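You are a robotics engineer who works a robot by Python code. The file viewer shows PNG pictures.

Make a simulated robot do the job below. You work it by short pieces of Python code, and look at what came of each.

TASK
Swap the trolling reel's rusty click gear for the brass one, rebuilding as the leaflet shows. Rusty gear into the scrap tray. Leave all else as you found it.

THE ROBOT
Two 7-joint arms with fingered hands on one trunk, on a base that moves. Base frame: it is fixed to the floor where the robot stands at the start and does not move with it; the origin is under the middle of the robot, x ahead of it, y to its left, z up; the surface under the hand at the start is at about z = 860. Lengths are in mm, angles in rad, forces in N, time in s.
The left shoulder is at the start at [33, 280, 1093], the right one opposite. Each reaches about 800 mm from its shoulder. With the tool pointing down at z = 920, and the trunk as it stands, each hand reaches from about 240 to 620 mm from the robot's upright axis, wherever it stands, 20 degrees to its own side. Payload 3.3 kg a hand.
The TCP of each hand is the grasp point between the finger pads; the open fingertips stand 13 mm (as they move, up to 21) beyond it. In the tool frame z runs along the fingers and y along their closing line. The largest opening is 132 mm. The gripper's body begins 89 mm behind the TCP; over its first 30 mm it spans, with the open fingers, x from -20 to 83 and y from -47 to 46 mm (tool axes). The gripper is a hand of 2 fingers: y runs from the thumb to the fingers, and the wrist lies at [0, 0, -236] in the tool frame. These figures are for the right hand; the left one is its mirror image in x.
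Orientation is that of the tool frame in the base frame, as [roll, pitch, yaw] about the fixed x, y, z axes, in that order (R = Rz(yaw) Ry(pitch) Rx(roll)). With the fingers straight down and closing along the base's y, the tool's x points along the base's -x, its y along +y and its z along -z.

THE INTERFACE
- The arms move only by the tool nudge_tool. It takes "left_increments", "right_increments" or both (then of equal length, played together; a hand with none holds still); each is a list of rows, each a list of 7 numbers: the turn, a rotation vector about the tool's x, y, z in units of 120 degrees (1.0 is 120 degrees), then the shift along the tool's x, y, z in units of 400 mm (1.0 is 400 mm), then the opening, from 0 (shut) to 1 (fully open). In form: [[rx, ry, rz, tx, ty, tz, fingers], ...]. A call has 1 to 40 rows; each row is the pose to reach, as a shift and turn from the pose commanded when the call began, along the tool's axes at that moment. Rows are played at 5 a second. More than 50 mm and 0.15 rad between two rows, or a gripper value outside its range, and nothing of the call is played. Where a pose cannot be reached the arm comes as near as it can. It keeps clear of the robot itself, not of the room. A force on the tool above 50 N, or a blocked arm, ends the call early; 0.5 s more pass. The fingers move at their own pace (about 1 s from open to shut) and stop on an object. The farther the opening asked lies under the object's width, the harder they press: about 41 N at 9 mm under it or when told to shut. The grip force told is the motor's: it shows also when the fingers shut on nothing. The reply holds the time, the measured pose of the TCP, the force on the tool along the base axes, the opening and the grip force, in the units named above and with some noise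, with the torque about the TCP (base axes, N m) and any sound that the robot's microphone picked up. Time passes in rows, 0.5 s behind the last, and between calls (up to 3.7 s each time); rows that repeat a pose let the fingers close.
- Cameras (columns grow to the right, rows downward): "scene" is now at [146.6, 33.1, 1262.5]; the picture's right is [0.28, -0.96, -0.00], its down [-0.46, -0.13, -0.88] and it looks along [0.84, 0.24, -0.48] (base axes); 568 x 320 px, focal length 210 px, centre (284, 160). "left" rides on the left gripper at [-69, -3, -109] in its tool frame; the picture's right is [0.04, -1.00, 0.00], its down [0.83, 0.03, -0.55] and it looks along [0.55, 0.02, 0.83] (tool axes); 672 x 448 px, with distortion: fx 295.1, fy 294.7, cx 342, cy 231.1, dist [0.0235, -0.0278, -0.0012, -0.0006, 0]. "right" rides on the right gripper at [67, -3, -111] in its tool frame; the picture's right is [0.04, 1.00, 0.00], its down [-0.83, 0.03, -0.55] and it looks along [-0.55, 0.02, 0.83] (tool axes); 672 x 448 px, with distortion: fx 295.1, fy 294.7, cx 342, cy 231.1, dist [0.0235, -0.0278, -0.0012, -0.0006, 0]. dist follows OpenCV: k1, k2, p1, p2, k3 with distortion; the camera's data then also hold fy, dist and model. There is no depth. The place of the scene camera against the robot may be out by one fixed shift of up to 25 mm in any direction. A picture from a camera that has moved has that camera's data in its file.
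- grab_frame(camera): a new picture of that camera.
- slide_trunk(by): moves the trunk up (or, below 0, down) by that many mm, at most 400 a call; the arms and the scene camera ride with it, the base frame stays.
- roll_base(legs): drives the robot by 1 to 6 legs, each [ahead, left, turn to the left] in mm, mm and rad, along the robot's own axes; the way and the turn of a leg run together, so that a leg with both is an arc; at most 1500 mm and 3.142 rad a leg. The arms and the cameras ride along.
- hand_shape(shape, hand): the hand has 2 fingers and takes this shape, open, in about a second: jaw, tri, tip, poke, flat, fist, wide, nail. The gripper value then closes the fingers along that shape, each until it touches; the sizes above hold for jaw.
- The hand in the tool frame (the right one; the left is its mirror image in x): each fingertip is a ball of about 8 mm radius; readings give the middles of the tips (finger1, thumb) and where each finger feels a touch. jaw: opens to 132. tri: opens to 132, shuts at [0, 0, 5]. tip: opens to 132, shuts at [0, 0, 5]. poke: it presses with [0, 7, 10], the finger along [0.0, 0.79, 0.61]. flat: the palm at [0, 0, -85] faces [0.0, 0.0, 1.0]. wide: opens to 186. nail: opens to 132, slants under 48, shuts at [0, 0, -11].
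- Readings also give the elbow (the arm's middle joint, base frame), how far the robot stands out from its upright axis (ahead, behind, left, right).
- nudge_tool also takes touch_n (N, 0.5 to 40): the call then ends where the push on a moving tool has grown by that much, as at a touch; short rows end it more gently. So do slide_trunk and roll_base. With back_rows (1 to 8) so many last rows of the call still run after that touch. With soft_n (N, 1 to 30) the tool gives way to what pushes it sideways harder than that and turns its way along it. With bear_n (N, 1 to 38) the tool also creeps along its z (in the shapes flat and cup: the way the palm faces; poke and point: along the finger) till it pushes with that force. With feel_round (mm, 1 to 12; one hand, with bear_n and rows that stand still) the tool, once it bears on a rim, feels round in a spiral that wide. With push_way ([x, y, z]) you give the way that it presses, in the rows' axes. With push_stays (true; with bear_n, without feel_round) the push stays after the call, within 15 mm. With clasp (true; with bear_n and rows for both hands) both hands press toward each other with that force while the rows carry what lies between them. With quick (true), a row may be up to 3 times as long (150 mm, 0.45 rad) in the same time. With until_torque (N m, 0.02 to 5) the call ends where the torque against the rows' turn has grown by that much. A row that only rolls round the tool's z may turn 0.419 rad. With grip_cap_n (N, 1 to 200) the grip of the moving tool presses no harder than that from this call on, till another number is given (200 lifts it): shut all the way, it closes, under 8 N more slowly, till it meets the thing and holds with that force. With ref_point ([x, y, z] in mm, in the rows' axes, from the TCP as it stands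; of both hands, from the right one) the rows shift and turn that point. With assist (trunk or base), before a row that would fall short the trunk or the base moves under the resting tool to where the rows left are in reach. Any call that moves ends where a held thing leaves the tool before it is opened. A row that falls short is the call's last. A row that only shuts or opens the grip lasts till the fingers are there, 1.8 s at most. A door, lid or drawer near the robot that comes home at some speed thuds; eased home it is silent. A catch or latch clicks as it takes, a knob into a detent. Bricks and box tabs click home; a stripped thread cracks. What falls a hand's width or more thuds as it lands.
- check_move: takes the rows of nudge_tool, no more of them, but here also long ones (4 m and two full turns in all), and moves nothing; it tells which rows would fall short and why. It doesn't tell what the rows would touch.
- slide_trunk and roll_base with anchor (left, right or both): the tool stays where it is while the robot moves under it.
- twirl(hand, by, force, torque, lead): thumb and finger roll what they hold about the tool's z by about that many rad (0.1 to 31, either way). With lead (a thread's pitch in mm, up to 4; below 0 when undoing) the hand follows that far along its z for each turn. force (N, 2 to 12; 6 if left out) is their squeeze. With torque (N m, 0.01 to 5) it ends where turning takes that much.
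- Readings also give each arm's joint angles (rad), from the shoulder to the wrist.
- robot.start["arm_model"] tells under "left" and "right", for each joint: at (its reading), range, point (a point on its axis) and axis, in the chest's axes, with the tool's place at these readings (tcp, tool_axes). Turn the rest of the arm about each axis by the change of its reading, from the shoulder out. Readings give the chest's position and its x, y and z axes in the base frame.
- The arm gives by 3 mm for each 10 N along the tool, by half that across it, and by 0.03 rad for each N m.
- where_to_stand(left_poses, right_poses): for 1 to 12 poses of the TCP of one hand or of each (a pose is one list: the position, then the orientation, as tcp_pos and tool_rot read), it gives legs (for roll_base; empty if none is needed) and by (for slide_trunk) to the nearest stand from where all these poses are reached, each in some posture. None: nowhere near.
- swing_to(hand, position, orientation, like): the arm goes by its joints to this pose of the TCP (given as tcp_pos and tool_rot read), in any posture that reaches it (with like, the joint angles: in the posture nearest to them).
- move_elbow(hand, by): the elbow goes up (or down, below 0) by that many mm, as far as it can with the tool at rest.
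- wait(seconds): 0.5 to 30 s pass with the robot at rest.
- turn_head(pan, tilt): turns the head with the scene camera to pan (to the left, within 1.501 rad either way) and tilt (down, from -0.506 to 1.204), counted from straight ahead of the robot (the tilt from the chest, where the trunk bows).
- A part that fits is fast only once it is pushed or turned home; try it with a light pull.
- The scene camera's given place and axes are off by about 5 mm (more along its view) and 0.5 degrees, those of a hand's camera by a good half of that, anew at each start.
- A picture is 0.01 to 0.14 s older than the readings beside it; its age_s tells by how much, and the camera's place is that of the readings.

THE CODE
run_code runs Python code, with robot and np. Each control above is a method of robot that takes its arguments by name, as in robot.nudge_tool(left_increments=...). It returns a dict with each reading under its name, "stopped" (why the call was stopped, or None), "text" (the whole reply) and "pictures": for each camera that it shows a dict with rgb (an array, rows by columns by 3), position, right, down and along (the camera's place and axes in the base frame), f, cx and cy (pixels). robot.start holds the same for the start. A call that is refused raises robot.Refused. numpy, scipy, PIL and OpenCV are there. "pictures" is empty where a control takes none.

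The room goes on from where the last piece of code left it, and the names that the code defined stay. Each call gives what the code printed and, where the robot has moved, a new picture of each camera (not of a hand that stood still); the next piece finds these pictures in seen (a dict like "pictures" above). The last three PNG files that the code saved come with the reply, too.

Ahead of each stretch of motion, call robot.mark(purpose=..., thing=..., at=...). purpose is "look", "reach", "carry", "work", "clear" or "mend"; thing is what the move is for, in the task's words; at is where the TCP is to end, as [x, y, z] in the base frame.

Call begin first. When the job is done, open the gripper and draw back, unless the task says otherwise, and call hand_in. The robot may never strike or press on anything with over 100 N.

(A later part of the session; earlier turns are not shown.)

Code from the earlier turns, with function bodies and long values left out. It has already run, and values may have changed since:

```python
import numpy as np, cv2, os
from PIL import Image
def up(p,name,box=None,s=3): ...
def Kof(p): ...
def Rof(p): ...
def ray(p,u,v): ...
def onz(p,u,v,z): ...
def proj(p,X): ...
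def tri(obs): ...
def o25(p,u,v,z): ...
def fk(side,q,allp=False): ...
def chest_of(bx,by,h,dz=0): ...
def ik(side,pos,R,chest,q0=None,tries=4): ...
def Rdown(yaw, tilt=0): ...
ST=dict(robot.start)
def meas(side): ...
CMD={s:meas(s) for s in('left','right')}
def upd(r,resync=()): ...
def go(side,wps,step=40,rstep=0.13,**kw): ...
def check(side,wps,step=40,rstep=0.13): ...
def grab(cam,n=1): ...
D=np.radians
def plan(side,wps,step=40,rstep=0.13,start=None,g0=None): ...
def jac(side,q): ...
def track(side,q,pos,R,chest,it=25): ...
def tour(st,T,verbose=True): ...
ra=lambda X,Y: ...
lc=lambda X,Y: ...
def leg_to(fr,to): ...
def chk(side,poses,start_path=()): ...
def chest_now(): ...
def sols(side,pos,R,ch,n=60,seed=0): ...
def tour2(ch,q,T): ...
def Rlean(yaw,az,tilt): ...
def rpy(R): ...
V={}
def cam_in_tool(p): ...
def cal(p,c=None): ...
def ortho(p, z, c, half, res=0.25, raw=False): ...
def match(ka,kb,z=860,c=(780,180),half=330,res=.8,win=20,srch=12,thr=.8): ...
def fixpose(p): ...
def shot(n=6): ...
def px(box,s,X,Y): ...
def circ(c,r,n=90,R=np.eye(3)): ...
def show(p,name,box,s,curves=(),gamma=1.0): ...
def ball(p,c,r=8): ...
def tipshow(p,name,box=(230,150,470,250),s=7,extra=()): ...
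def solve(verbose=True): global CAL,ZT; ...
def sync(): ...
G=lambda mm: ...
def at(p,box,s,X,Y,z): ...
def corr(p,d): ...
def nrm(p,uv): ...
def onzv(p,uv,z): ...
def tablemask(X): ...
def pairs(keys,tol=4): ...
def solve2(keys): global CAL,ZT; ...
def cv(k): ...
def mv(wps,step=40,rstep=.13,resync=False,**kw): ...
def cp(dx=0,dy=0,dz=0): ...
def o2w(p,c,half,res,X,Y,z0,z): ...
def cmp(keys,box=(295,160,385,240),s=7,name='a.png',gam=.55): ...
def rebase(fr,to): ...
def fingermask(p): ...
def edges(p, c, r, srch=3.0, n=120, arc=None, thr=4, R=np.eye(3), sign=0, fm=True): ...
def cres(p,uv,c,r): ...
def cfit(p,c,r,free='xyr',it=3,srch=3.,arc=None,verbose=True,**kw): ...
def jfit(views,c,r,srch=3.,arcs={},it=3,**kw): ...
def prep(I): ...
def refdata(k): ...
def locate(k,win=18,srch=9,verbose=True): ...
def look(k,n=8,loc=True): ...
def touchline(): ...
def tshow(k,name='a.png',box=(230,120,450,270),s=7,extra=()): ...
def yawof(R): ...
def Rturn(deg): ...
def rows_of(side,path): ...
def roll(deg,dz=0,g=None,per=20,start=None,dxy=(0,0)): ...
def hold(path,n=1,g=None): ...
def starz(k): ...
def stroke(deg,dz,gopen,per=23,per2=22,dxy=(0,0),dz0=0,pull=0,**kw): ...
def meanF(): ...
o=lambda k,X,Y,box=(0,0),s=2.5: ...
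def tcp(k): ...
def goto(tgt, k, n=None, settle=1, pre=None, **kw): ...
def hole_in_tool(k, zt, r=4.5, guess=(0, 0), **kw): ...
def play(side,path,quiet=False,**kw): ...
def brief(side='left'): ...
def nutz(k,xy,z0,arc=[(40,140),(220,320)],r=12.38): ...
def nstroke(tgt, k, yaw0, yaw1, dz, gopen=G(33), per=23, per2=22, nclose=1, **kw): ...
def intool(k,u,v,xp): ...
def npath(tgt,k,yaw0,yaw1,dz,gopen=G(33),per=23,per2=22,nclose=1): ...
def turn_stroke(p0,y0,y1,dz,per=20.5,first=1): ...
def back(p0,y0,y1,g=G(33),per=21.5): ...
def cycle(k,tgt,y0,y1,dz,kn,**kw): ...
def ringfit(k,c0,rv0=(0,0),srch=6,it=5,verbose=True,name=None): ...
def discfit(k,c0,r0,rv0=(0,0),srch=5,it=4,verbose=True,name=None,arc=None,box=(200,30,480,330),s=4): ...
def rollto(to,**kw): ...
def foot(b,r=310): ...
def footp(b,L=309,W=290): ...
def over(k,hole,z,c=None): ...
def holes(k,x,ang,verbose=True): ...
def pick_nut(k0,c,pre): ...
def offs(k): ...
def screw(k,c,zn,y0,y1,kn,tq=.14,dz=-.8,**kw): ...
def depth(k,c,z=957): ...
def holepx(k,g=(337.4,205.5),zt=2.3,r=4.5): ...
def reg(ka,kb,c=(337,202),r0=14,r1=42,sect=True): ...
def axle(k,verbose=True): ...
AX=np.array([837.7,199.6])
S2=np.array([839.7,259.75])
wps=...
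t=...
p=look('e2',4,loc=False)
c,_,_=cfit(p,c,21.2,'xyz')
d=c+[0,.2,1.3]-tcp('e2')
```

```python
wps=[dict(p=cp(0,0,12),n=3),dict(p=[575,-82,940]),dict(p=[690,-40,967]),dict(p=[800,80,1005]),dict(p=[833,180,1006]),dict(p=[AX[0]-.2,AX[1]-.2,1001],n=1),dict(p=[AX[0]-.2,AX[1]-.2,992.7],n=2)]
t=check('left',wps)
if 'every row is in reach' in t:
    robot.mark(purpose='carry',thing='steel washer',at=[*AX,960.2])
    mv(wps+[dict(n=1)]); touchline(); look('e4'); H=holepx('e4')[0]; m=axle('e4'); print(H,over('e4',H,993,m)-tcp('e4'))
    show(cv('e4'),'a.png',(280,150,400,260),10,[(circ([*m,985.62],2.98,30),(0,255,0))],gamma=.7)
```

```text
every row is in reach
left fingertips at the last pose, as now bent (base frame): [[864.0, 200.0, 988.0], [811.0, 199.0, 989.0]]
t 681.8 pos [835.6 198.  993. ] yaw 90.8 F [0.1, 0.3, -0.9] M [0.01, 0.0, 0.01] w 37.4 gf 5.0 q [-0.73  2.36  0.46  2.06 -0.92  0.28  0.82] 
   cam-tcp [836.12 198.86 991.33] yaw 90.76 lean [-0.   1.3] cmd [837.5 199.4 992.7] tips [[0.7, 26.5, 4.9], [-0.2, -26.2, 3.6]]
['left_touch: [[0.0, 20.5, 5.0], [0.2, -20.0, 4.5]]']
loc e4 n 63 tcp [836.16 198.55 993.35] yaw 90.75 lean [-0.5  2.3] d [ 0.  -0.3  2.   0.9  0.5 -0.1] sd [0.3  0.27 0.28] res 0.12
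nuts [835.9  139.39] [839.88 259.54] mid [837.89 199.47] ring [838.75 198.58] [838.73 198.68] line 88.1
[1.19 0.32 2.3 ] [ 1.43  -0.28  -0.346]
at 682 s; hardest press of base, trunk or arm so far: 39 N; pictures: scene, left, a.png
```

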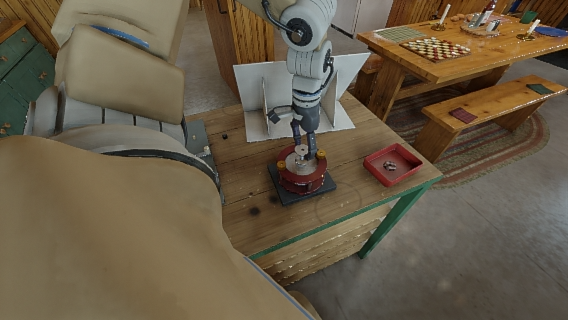

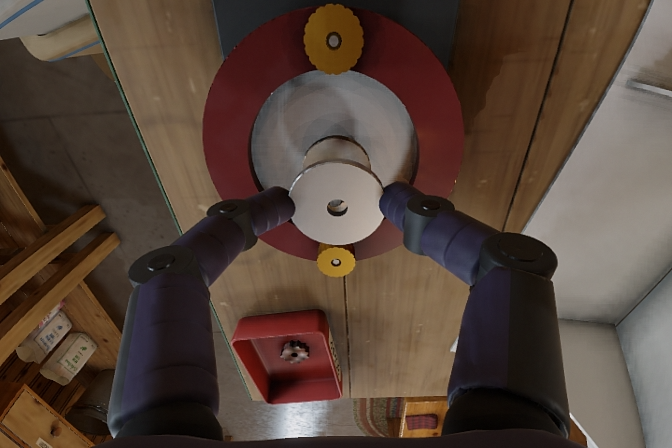

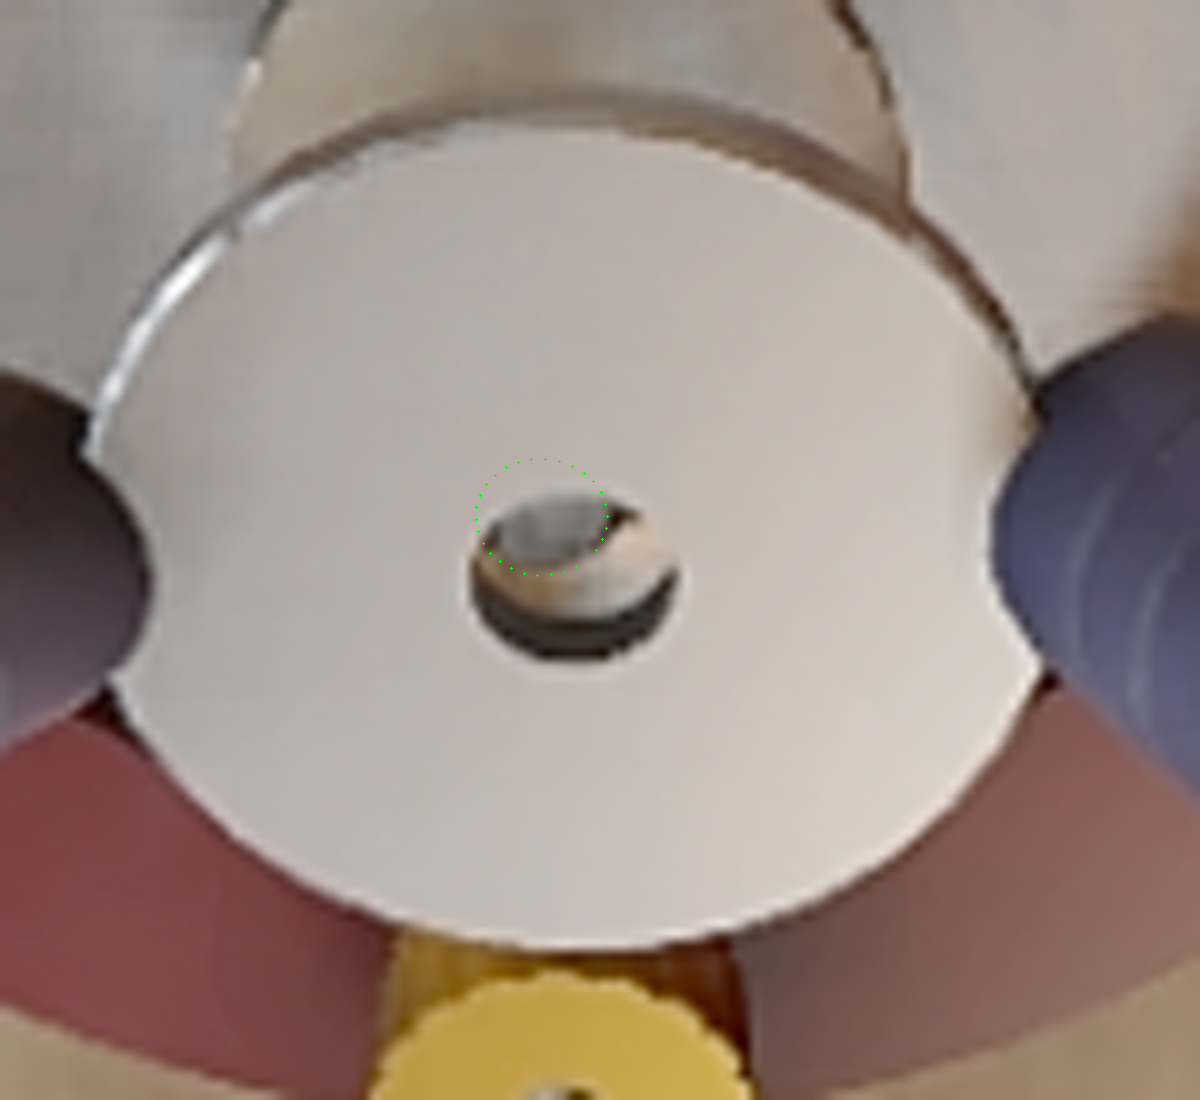

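```python
d=over('e4',H,960.4,m)-tcp('e4')
mv([dict(p=cp(1.5,-.3,-.5),n=1),dict(n=1),dict(p=cp(1.6,-.3,-9),step=2.2),dict(p=cp(2.2,-.9,d[2]+3),step=5),dict(p=cp(2.2,-.9,d[2]),n=2),dict(n=1)],touch_n=3); touchline()
look('e5'); axle('e5'); print(offs('e5')); cmp(['wG','e5'],box=(260,130,420,290),s=5)
```

```text
t 684.7 pos [839.  197.9 960.5] yaw 90.8 F [0.1, -0.3, 0.3] M [0.02, -0.03, 0.02] w 37.4 gf 4.9 q [-0.83  2.36  0.45  2.05 -0.86  0.2   0.82] 
   cam-tcp [838.62 198.37 960.66] yaw 90.91 lean [-0.2  3.2] cmd [839.7  198.5  959.75] tips [[0.7, 26.5, 4.9], [-0.7, -26.7, 4.8]]
['left_touch: [[0.1, 19.8, 4.5], [0.3, -20.8, 4.6]]']
loc e5 n 67 tcp [838.04 198.13 960.63] yaw 90.77 lean [0.1 2.5] d [-0.6 -0.2 -0.  -0.7 -0.3 -2.4] sd [0.27 0.19 0.22] res 0.13
nuts [835.78 139.42] [839.74 259.62] mid [837.76 199.52] ring [838.69 198.56] [838.69 198.81] line 88.1
[ 0.056 -0.257]
at 685 s; hardest press of base, trunk or arm so far: 39 N; pictures: scene, left, a.png
```

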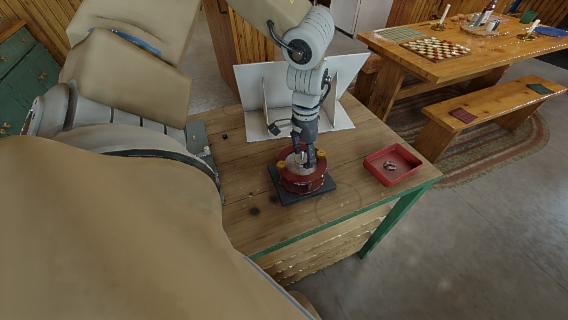

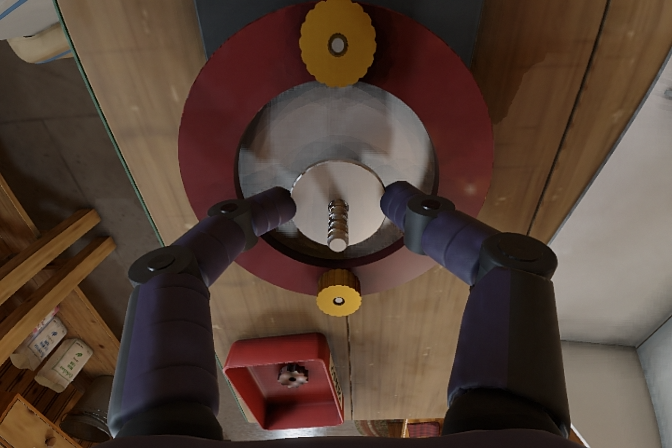

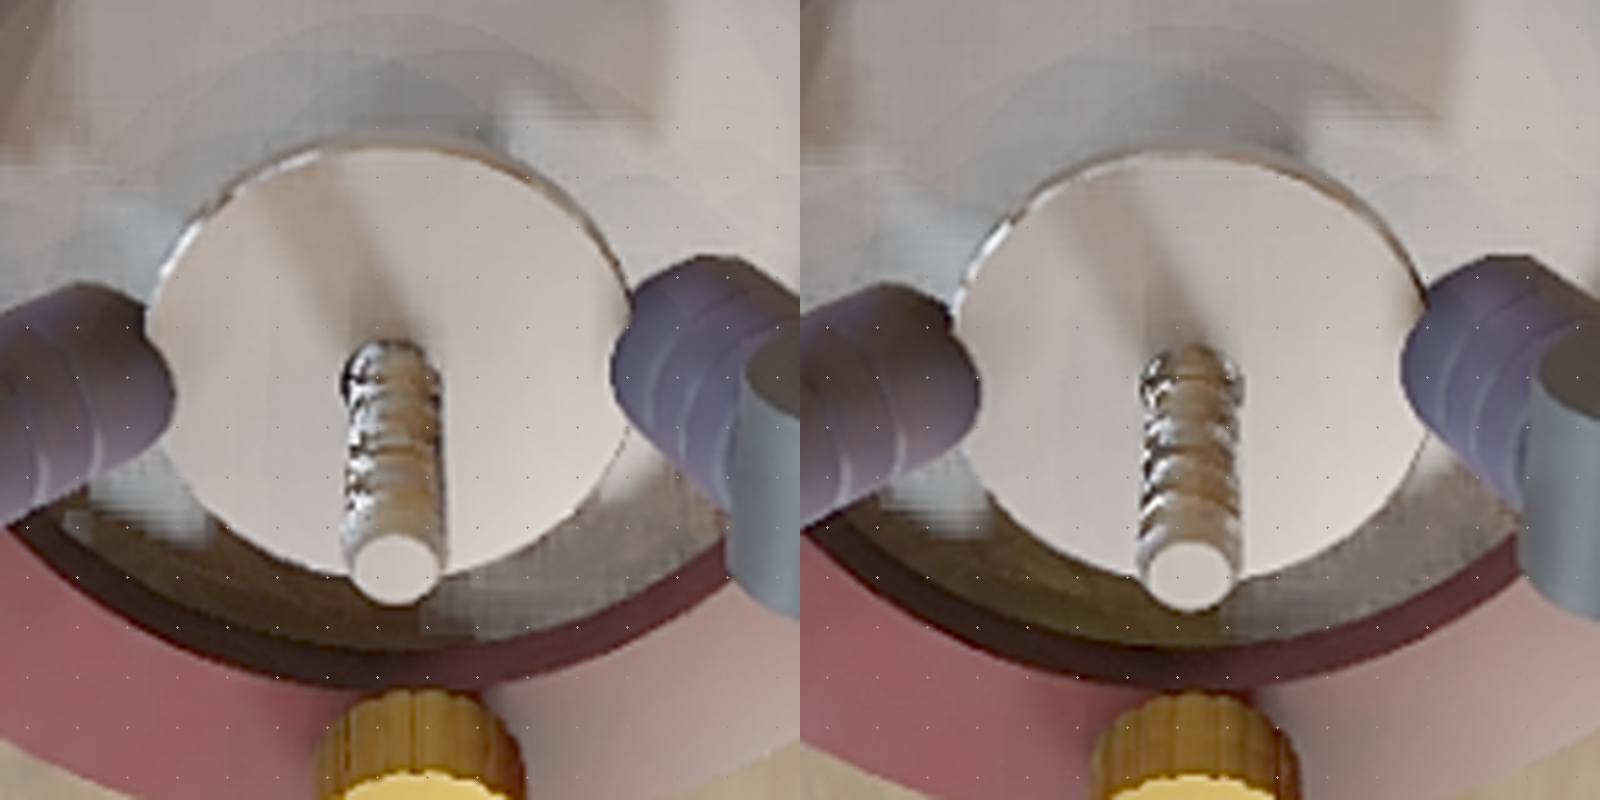

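```python
R145=Rdown(D(145))
wps=[dict(g=G(50),n=1),dict(p=cp(0,0,44),n=2),dict(p=[828,170,1010],g=G(54)),dict(p=[795,80,1003],g=G(58),R=Rdown(D(105))),dict(p=[690,-55,960],R=Rdown(D(125))),dict(p=[635,-195,928],R=R145),dict(p=[626,-219.3,903],step=20)]
t=check('left',wps,rstep=.146)
if 'every row is in reach' in t:
    robot.mark(purpose='reach',thing='blue star',at=[624.2,-219.1,883.7])
    mv(wps+[dict(n=1)],rstep=.146)
    p=look('k0',8,loc=False); tshow('k0')
    cmp(['sG','sL','sD','k0'],box=(260,120,420,280),s=2,name='b.png')
for k in ['s1','s2','sG','sL','sL2','sT1','sT2','sT3','sT4','sT5','sUp','sM','sD','sU']: print(k,tcp(k).round(2),round(yawof(V[k]['R']),1))
```

```text
every row is in reach
left fingertips at the last pose, as now bent (base frame): [[637.0, -197.0, 898.0], [607.0, -240.0, 898.0]]
t 689.5 pos [ 622.2 -217.9  904.4] yaw 144.5 F [-0.2, -0.6, 0.1] M [0.0, -0.01, 0.03] w 57.4 gf 0.0 q [ 0.67  2.11 -1.83  1.59 -0.46  0.4   0.36] 
   cam-tcp [ 621.88 -218.49  904.05] yaw 144.61 lean [-1.7  5.3] cmd [ 626.  -219.3  903. ] tips [[-0.1, 36.8, 5.0], [0.9, -37.9, 4.9]]
s1 [836.24 194.82 957.61] 86.2
s2 [841.54 192.08 972.89] 91.4
sG [837.23 195.44 948.77] 86.2
sL [836.11 196.43 989.84] 86.2
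sL2 [841.91 191.66 972.35] 91.5
sT1 [842.94 191.43 970.82] 115.4
sT2 [843.26 191.16 971.03] -154.5
sT3 [843.36 191.44 973.89] -154.4
sT4 [843.29 191.2  974.17] -154.5
sT5 [843.26 191.93 977.95] -154.8
sUp [ 844.01  189.9  1004.06] -154.8
sM [ 836.36  195.75 1043.23] 86.3
sD [ 739.17 -262.33  916.81] 91.2
sU [ 739.32 -260.45  960.46] 91.2
at 689 s; hardest press of base, trunk or arm so far: 39 N; pictures: scene, left, a.png, b.png
```

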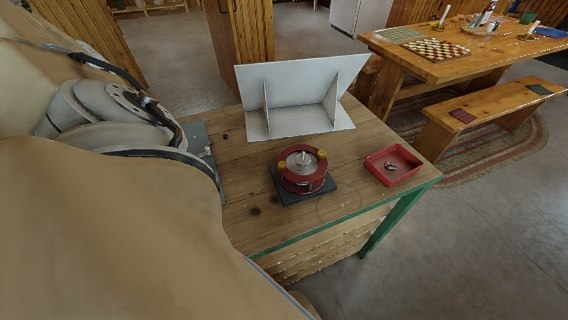

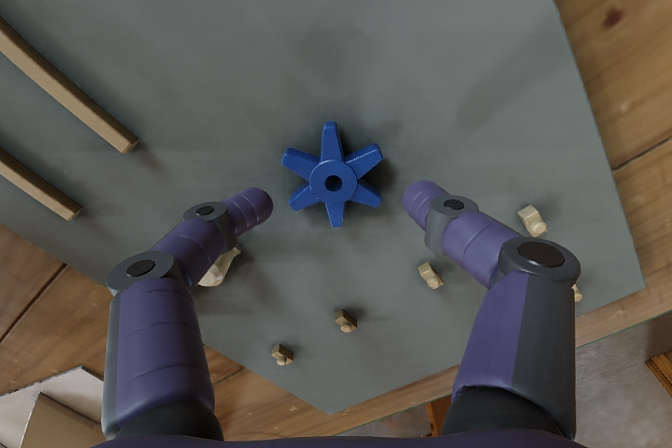

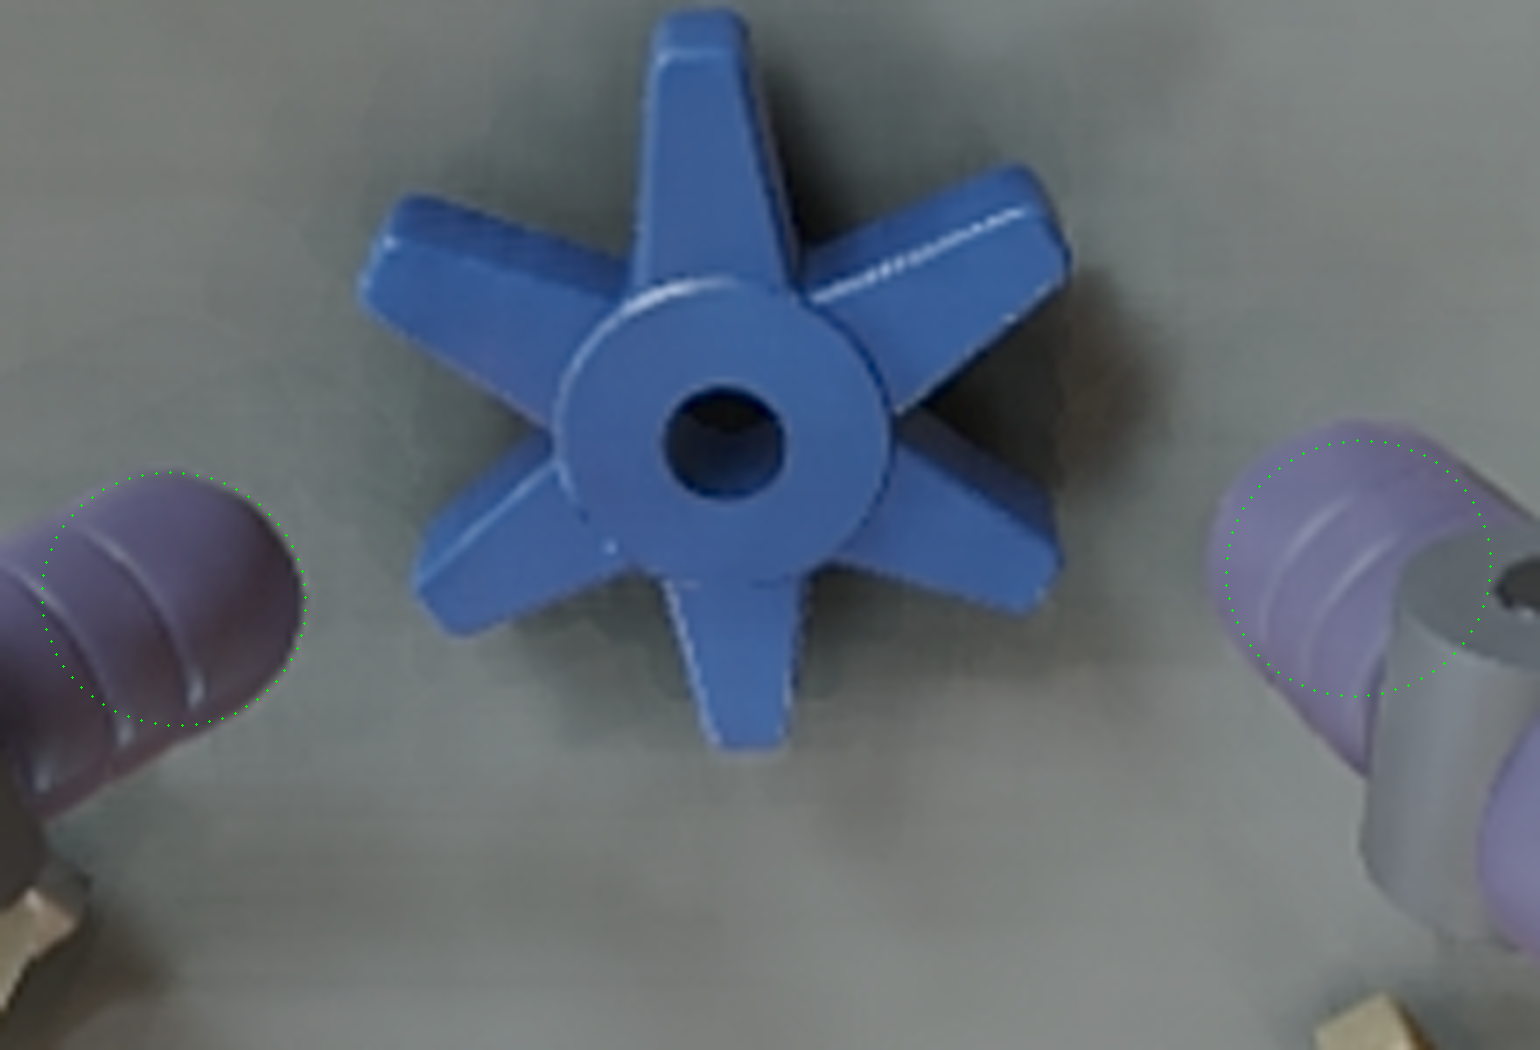

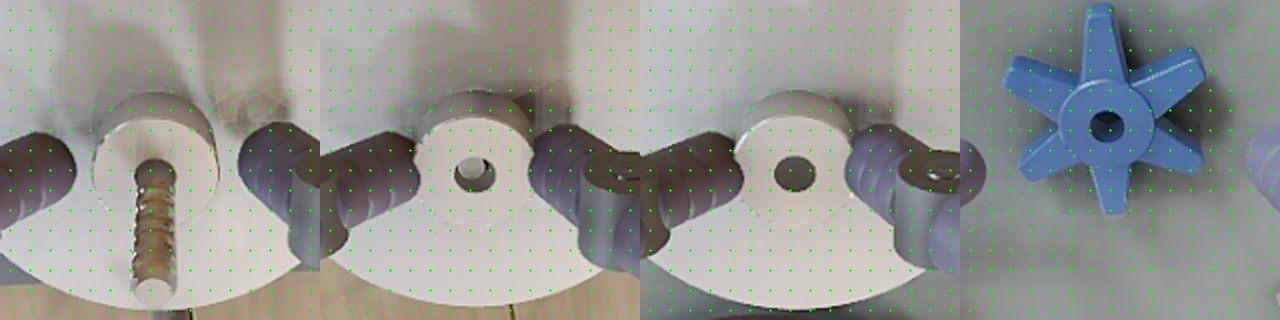

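```python
p=cv('k0'); c,_,_=cfit(p,[624,-219,881],11.57,'xyz',fm=False,thr=2); h,rh,_=cfit(p,c,4.4,'xyr',fm=False)
for z in (880,881,882): print(cfit(p,[c[0],c[1],z],4.4,'xyr',fm=False,verbose=False)[:2])
for k in ['sT1','sT2','sT3','sT4','sT5','sUp']:
    t=tcp(k)
    try:
        c_,_,_=cfit(cv(k),[t[0],t[1],t[2]-2],11.57,'xyz',fm=False,thr=2,verbose=False); print(k,t.round(2),c_.round(2))
    except Exception as e: print(e)
cmp(['s2','sT1','sT4','sUp'],box=(260,120,420,290),s=2)
Image.fromarray(np.hstack([show(V[k],None,(260,120,420,290),5,[],.7) for k in ['s2','sUp']])).save('b.png')
```

```text
fit {'x': 625.29, 'y': -217.76, 'z': 883.4, 'r': 11.57} n 108 mad 0.11
fit {'x': 624.84, 'y': -217.87, 'z': 883.4, 'r': 4.23} n 120 mad 0.06
(array([ 623.666, -216.81 ,  880.   ]), np.float64(4.334897614474846))
(array([ 624.014, -217.121,  881.   ]), np.float64(4.302459377051666))
(array([ 624.36 , -217.433,  882.   ]), np.float64(4.270030284557918))
sT1 [842.94 191.43 970.82] [843.55 189.53 971.6 ]
sT2 [843.26 191.16 971.03] [842.05 190.92 966.84]
sT3 [843.36 191.44 973.89] [842.54 191.04 968.89]
sT4 [843.29 191.2  974.17] [842.54 191.05 970.01]
sT5 [843.26 191.93 977.95] [844.46 192.02 976.72]
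sUp [ 844.01  189.9  1004.06] [842.93 189.67 999.39]
at 689 s; hardest press of base, trunk or arm so far: 39 N; pictures: a.png, b.png
```

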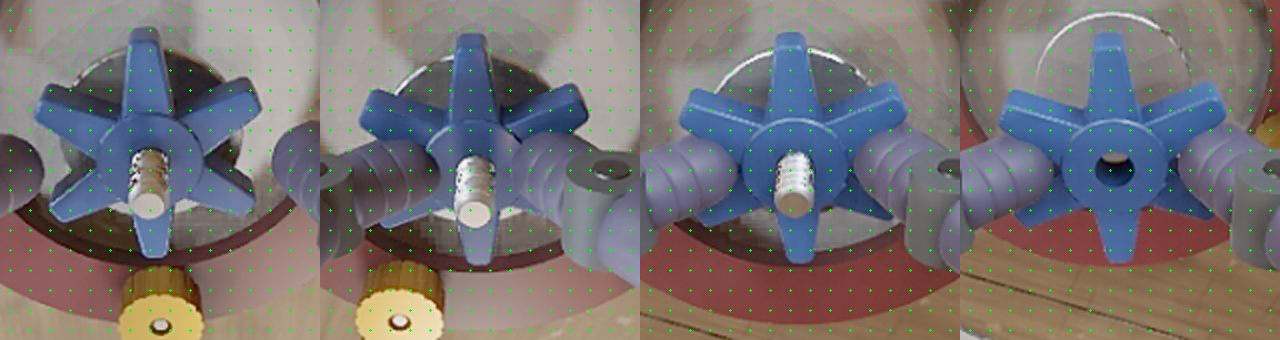

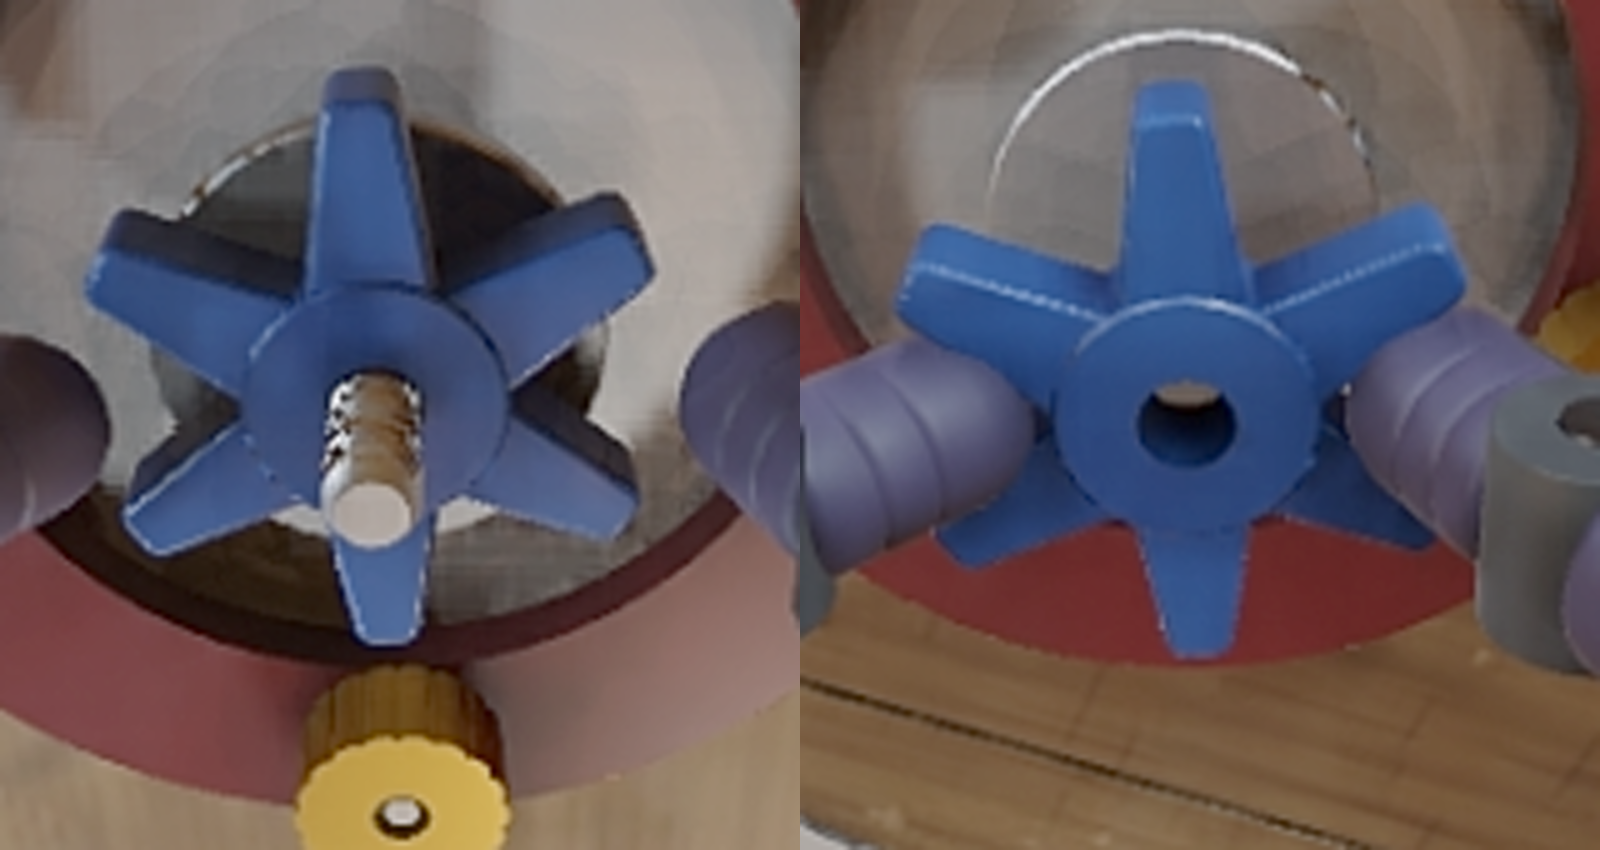

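```python
d=np.array([624.0,-217.1,883.2])-tcp('k0'); print(d)
mv([dict(p=cp(d[0],d[1],d[2]+4),g=G(50),n=2),dict(p=cp(*d),g=G(46),n=1),dict(n=1)],touch_n=3)
look('k1',6,loc=False); print(hole_in_tool('k1',2.3,4.3),hole_in_tool('sUp',2.3,4.3)); reg('sUp','k1',r1=55); cmp(['sUp','k1'],box=(260,120,420,270),s=5)
```

```text
[  2.12    1.388 -20.853]
t 690.7 pos [ 624.7 -215.3  882.7] yaw 144.5 F [0.3, 0.4, 1.0] M [0.02, 0.0, 0.02] w 45.6 gf 0.0 q [ 0.7   2.06 -1.88  1.57 -0.43  0.36  0.38] 
   cam-tcp [ 623.58 -216.4   883.07] yaw 144.42 lean [-2.1  5.3] cmd [ 628.12 -217.91  882.15] tips [[0.2, 30.3, 4.4], [-0.4, -31.8, 4.5]]
(array([-0.992, -0.922,  2.3  ]), np.float64(4.299031746246759)) (array([-0.295,  0.175,  2.3  ]), np.float64(4.273326714612825))
[ -0.874 -37.764   1.642   0.433  19.83 ] 12.646643608177255
at 691 s; hardest press of base, trunk or arm so far: 39 N; pictures: scene, left, a.png
```

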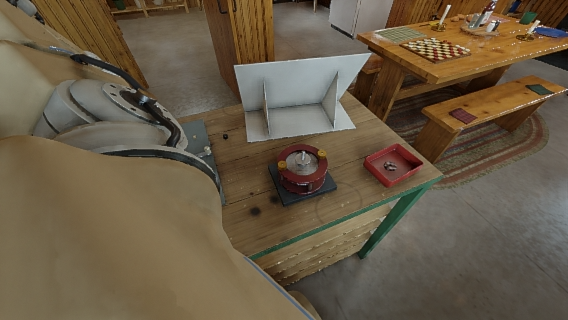

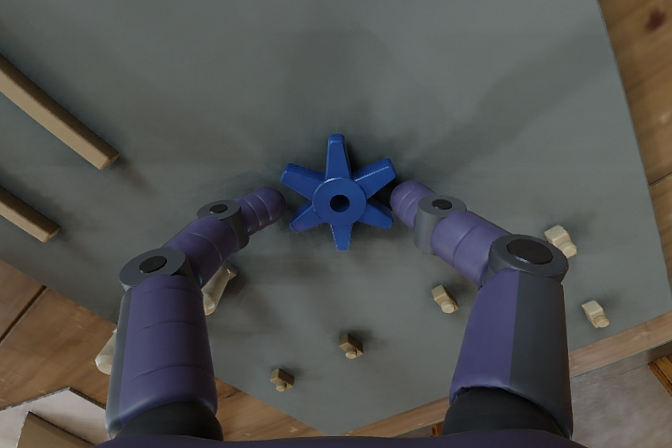

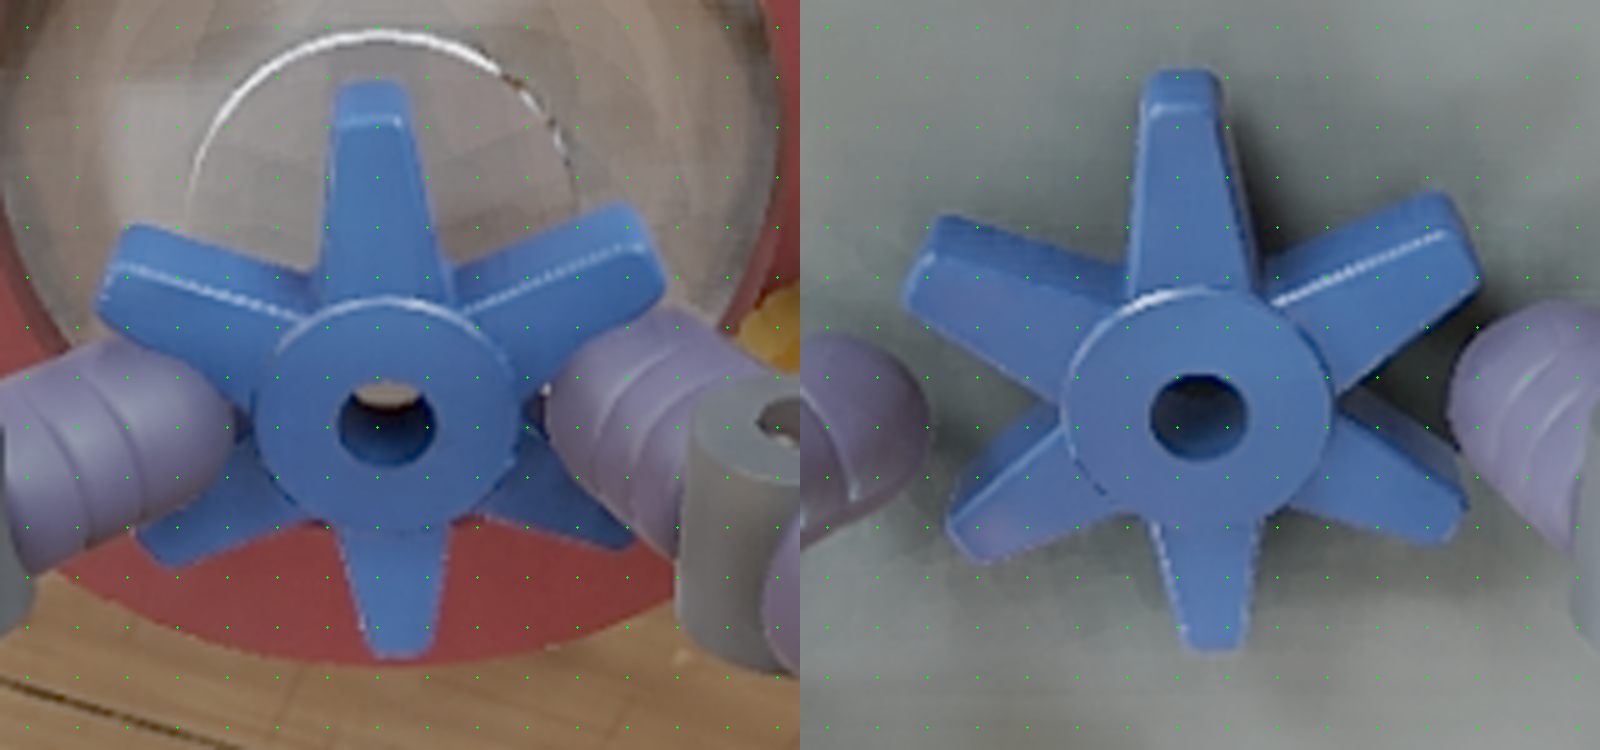

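```python
Rk=CMD['left'][1]; sh=Rk@np.array([-.9,-.8,0])+[0,0,.3]
mv([dict(p=cp(*sh),g=G(40),n=1),dict(g=0,n=1),dict(n=1)],grip_cap_n=8); touchline(); look('k2',4,loc=False); print(hole_in_tool('k2',2.3,4.3))
R205=Rdown(D(205))
if 24<ST['left_gripper_width']<34:
    wps=[dict(p=cp(0,0,14),n=2),dict(p=[645,-175,945]),dict(p=[700,-50,975],R=Rdown(D(160))),dict(p=[800,80,1012],R=Rdown(D(185))),dict(p=[833,180,1012],R=Rdown(D(200))),dict(p=[AX[0],AX[1],1008],R=R205,n=1),dict(p=[AX[0],AX[1],1002],n=2)]
    t=check('left',wps,rstep=.146)
    if 'every row is in reach' in t:
        robot.mark(purpose='carry',thing='blue star',at=[*AX,975])
        mv(wps+[dict(n=1)],rstep=.146); touchline(); look('k3'); H=hole_in_tool('k3',2.3,4.3)[0]; m=axle('k3'); print(H,over('k3',H,1001,m)-tcp('k3'))
        show(cv('k3'),'a.png',(260,120,420,270),8,[(circ([*m,985.62],2.98,30),(0,255,0))],gamma=.7)
```

```text
t 691.8 pos [ 625.7 -217.7  883.4] yaw 144.5 F [0.2, 0.1, 0.4] M [0.06, 0.01, -0.01] w 31.3 gf 8.0 q [ 0.7   2.06 -1.89  1.58 -0.42  0.36  0.38] 
   | left_mean force: [0.16, 0.36, 0.1]
   cam-tcp [ 624.93 -218.19  882.47] yaw 144.52 lean [-1.9  5.4] cmd [ 628.4  -219.08  882.45] tips [[0.0, 18.7, 2.6], [-0.5, -21.3, 4.0]]
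['left_touch: [[0.2, 15.9, 3.5], [0.6, -18.8, 4.1]]']
(array([ 0.287, -0.29 ,  2.3  ]), np.float64(4.291521989020138))
every row is in reach
left fingertips at the last pose, as now bent (base frame): [[829.0, 217.0, 999.0], [846.0, 179.0, 998.0]]
t 696.1 pos [ 837.1  199.7 1002.7] yaw -155.1 F [0.2, -0.1, -0.1] M [0.0, -0.03, -0.02] w 27.6 gf 7.5 q [-0.72  2.34  0.51  2.07 -0.98  0.3   2.8 ] 
   cam-tcp [ 838.1   199.64 1002.66] yaw -155.15 lean [1.3 3.5] cmd [ 837.7  199.6 1002. ] tips [[-0.1, 19.8, 3.2], [-0.6, -21.2, 3.9]]
['left_touch: [[-0.7, 16.5, 4.4], [-0.3, -16.8, 4.4]]']
loc k3 n 117 tcp [ 837.57  198.78 1003.25] yaw 204.78 lean [0.2 5.9] d [-0.5 -0.9  0.6  2.4  1.1 -1.2] sd [0.15 0.24 0.1 ] res 0.24
nuts [836.1  138.77] [839.92 258.72] mid [838.01 198.75] ring [838.98 198.01] [837.65 199.01] line 88.2
[0.336 0.533 2.3  ] [ 0.972 -0.389 -2.248]
at 696 s; hardest press of base, trunk or arm so far: 39 N; pictures: scene, left, a.png
```

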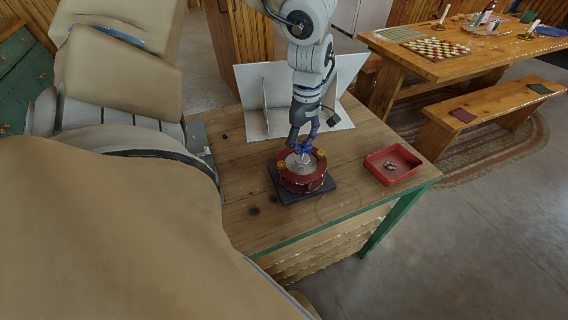

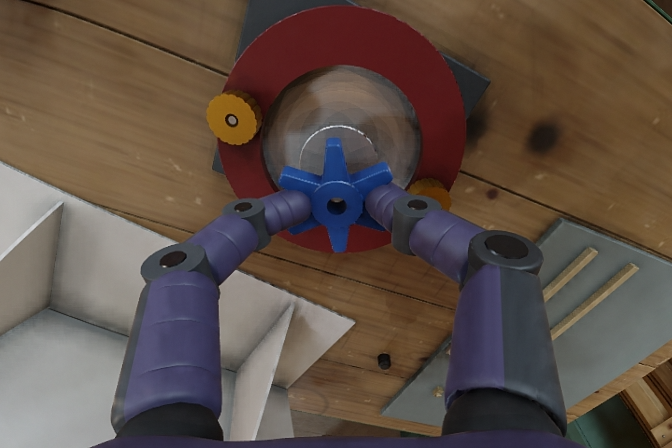

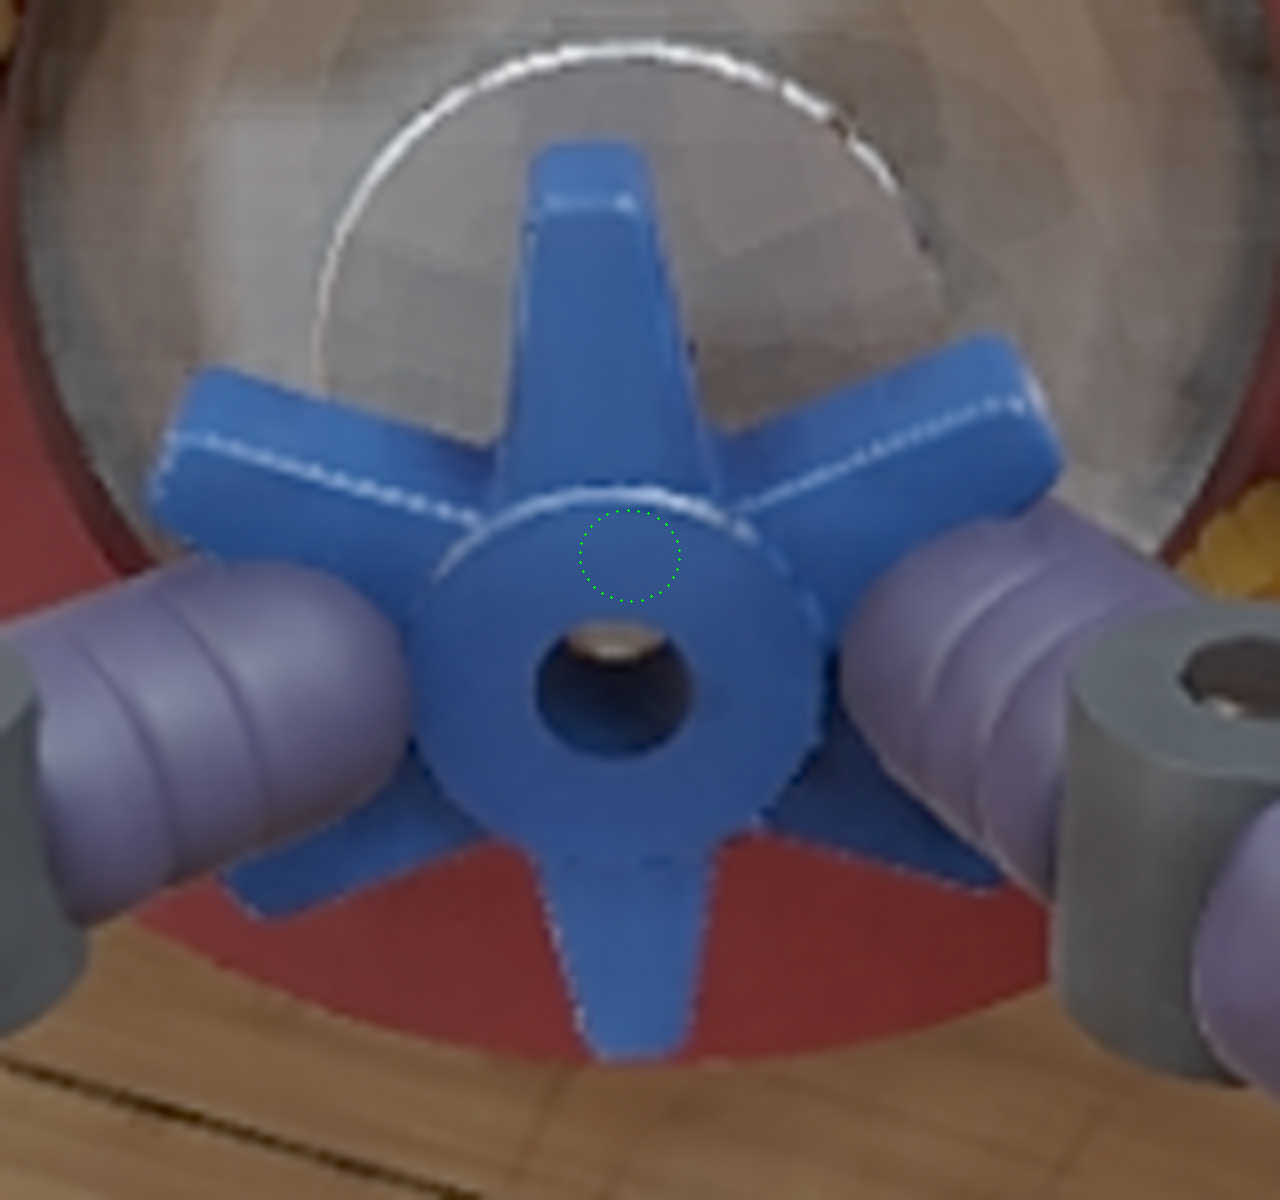

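```python
mv([dict(p=cp(.95,-.4,-1.8),n=1),dict(n=1)]); look('k4'); m=axle('k4'); p=cv('k4')
b,_,_=cfit(p,[*S2,956.9],12.38,'xy',verbose=False); ro,_,_=cfit(p,[*AX,943.7],71.95,'xy',verbose=False)
m=np.array([837.76,199.52])+((b[:2]-[839.74,259.62])+(ro[:2]-[838.69,198.56]))/2; d=over('k4',H,974.6,m)-tcp('k4'); print(m,d)
if np.hypot(*d[:2])<1.0:
    mv([dict(p=cp(d[0]*.7,d[1]*.7,-1),n=1),dict(p=cp(d[0]*.7,d[1]*.7,-9),step=2),dict(p=cp(d[0]*.7+.3,d[1]*.7-.4,d[2]+4),step=4),dict(p=cp(d[0]*.7+.3,d[1]*.7-.4,d[2]),n=3),dict(n=1)],touch_n=3); touchline()
    look('k5'); axle('k5'); print(offs('k5')); cmp(['sT5','k5'],box=(260,120,420,270),s=5)
```

```text
t 696.8 pos [ 839.6  198.8 1000.8] yaw -155.1 F [0.4, 0.6, -0.4] M [0.0, 0.0, -0.02] w 27.6 gf 7.6 q [-0.72  2.34  0.51  2.07 -0.98  0.3   2.8 ] 
   cam-tcp [838.   198.07 999.97] yaw -155.20 lean [-0.4  3.4] cmd [ 838.65  199.2  1000.2 ] tips [[-0.1, 19.8, 3.2], [-0.6, -21.2, 3.9]]
loc k4 n 117 tcp [ 838.03  197.99 1000.46] yaw 204.75 lean [-0.5  5.8] d [ 0.  -0.1  0.5  2.5  0.1 -0.9] sd [0.14 0.23 0.1 ] res 0.21
nuts [836.2  138.86] [839.95 258.71] mid [838.08 198.78] ring [839.   198.01] [838.79 197.86] line 88.2
[838.023 198.786] [  0.518   0.44  -25.861]
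t 699.6 pos [838.8 198.2 975.7] yaw -155.3 F [1.3, 0.3, 0.6] M [0.04, 0.03, 0.01] w 25.9 gf 7.6 q [-0.8   2.34  0.5   2.06 -0.93  0.23  2.8 ] 
   cam-tcp [839.74 197.23 975.05] yaw -155.19 lean [0.8 4.9] cmd [839.31 199.11 974.34] tips [[-0.5, 19.8, 5.3], [0.3, -20.8, 4.1]]
['left_touch: [[0.5, 17.1, 6.0], [0.8, -16.3, 3.0]]']
loc k5 n 94 tcp [838.88 198.29 975.56] yaw 204.73 lean [-1.   7.8] d [-0.9  1.1  0.5  2.9  1.8 -1.3] sd [0.14 0.25 0.1 ] res 0.17
Traceback (most recent call last):
  File "code67", line 28, in f
    w=dict(v); w.update(zip(free,x)); return cres(p,uv,[w['x'],w['y'],w['z']],w['r'])
                                             ~~~~^^^^^^^^^^^^^^^^^^^^^^^^^^^^^^^^^^^^
  File "code67", line 22, in cres
    X=onzv(p,uv,c[2]); return (np.linalg.norm(X[:,:2]-np.array(c[:2]),axis=1)-r)
  File "code33", line 6, in onzv
    n=nrm(p,uv); d=np.c_[n,np.ones(len(n))]@Rof(p).T; o=np.array(p['position']); return o+d*((z-o[2])/d[:,2])[:,None]
  File "code33", line 4, in nrm
    def nrm(p,uv): return cv2.undistortPoints(np.array(uv,float).reshape(-1,1,2),Kof(p),np.array(p['dist']))[:,0]
                          ~~~~~~~~~~~~~~~~~~~^^^^^^^^^^^^^^^^^^^^^^^^^^^^^^^^^^^^^^^^^^^^^^^^^^^^^^^^^^^^^^^
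cv2.error: OpenCV(4.12.0) /io/opencv/modules/calib3d/src/undistort.dispatch.cpp:347: error: (-215:Assertion failed) CV_IS_MAT(_src) && CV_IS_MAT(_dst) && (_src->rows == 1 || _src->cols == 1) && (_dst->rows == 1 || _dst->cols == 1) && _src->cols + _src->rows - 1 == _dst->rows + _dst->cols - 1 && (CV_MAT_TYPE(_src->type) == CV_32FC2 || CV_MAT_TYPE(_src->type) == CV_64FC2) && (CV_MAT_TYPE(_dst->type) == CV_32FC2 || CV_MAT_TYPE(_dst->type) == CV_64FC2) in function 'cvUndistortPointsInternal'
at 700 s; hardest press of base, trunk or arm so far: 39 N; pictures: scene, left
```

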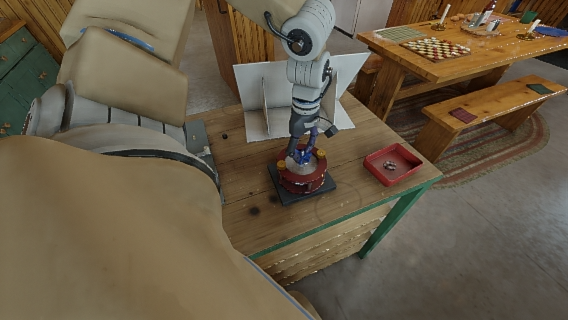

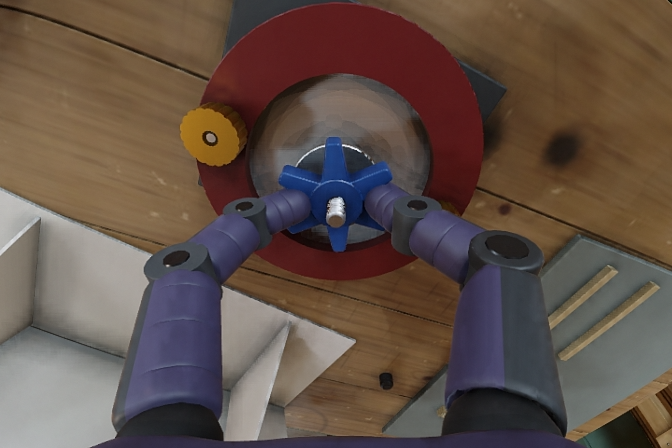

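```python
def starh(k,c0=None,z0=970,verbose=True):
    p=cv(k); c0=AX if c0 is None else c0; a,_,_=cfit(p,[*c0,985.62],2.98,'xy',srch=2,verbose=False); y=yawof(V[k]['R'])
    best=None
    for z in (z0-2,z0,z0+2):
        try:
            c,_,uv=cfit(p,(a[0],a[1],z),11.57,free='z',arc=[(y+145,y+215)],thr=2,fm=False,srch=1.6,verbose=False)
            e=np.median(np.abs(cres(p,uv,c,11.57))); 
            if best is None: best=[]
            best.append((round(c[2],2),len(uv),round(e,2)))
        except Exception as ex: pass
    if verbose: print(k,'axle',a[:2].round(2),'tcp',tcp(k).round(2),'hub top',best)
    return a[:2]
for k in ['s2','sL2','sT1','sT2','sT3','sT4','sT5']: starh(k,(843,191.3),tcp(k)[2]-3)
starh('k5',None,973); cmp(['sT5','k5'],box=(260,120,420,270),s=5)
```

```text
s2 axle [842.74 191.53] tcp [841.54 192.08 972.89] hub top [(np.float64(968.67), 18, np.float64(0.06)), (np.float64(968.67), 19, np.float64(0.06)), (np.float64(968.73), 21, np.float64(0.1))]
sL2 axle [842.63 191.87] tcp [841.91 191.66 972.35] hub top [(np.float64(966.41), 20, np.float64(0.18)), (np.float64(967.71), 19, np.float64(0.21)), (np.float64(973.68), 7, np.float64(0.06))]
sT1 axle [842.86 191.5 ] tcp [842.94 191.43 970.82] hub top [(np.float64(967.04), 23, np.float64(0.14)), (np.float64(967.04), 23, np.float64(0.14)), (np.float64(968.96), 13, np.float64(0.05))]
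sT2 axle [843.13 191.29] tcp [843.26 191.16 971.03] hub top [(np.float64(967.25), 22, np.float64(0.05)), (np.float64(967.26), 23, np.float64(0.07)), (np.float64(969.38), 20, np.float64(0.05))]
sT3 axle [843.23 191.44] tcp [843.36 191.44 973.89] hub top [(np.float64(968.53), 17, np.float64(0.08)), (np.float64(970.68), 21, np.float64(0.05)), (np.float64(970.68), 22, np.float64(0.05))]
sT4 axle [843.2  191.31] tcp [843.29 191.2  974.17] hub top [(np.float64(969.33), 21, np.float64(0.05)), (np.float64(971.59), 23, np.float64(0.05)), (np.float64(971.59), 24, np.float64(0.04))]
sT5 axle [843.32 190.92] tcp [843.26 191.93 977.95] hub top [(np.float64(973.46), 23, np.float64(0.15)), (np.float64(973.55), 22, np.float64(0.12)), (np.float64(974.91), 20, np.float64(0.21))]
k5 axle [838.24 198.71] tcp [838.88 198.29 975.56] hub top [(np.float64(970.7), 17, np.float64(0.08)), (np.float64(972.77), 21, np.float64(0.05))]
at 700 s; hardest press of base, trunk or arm so far: 39 N; pictures: a.png
```

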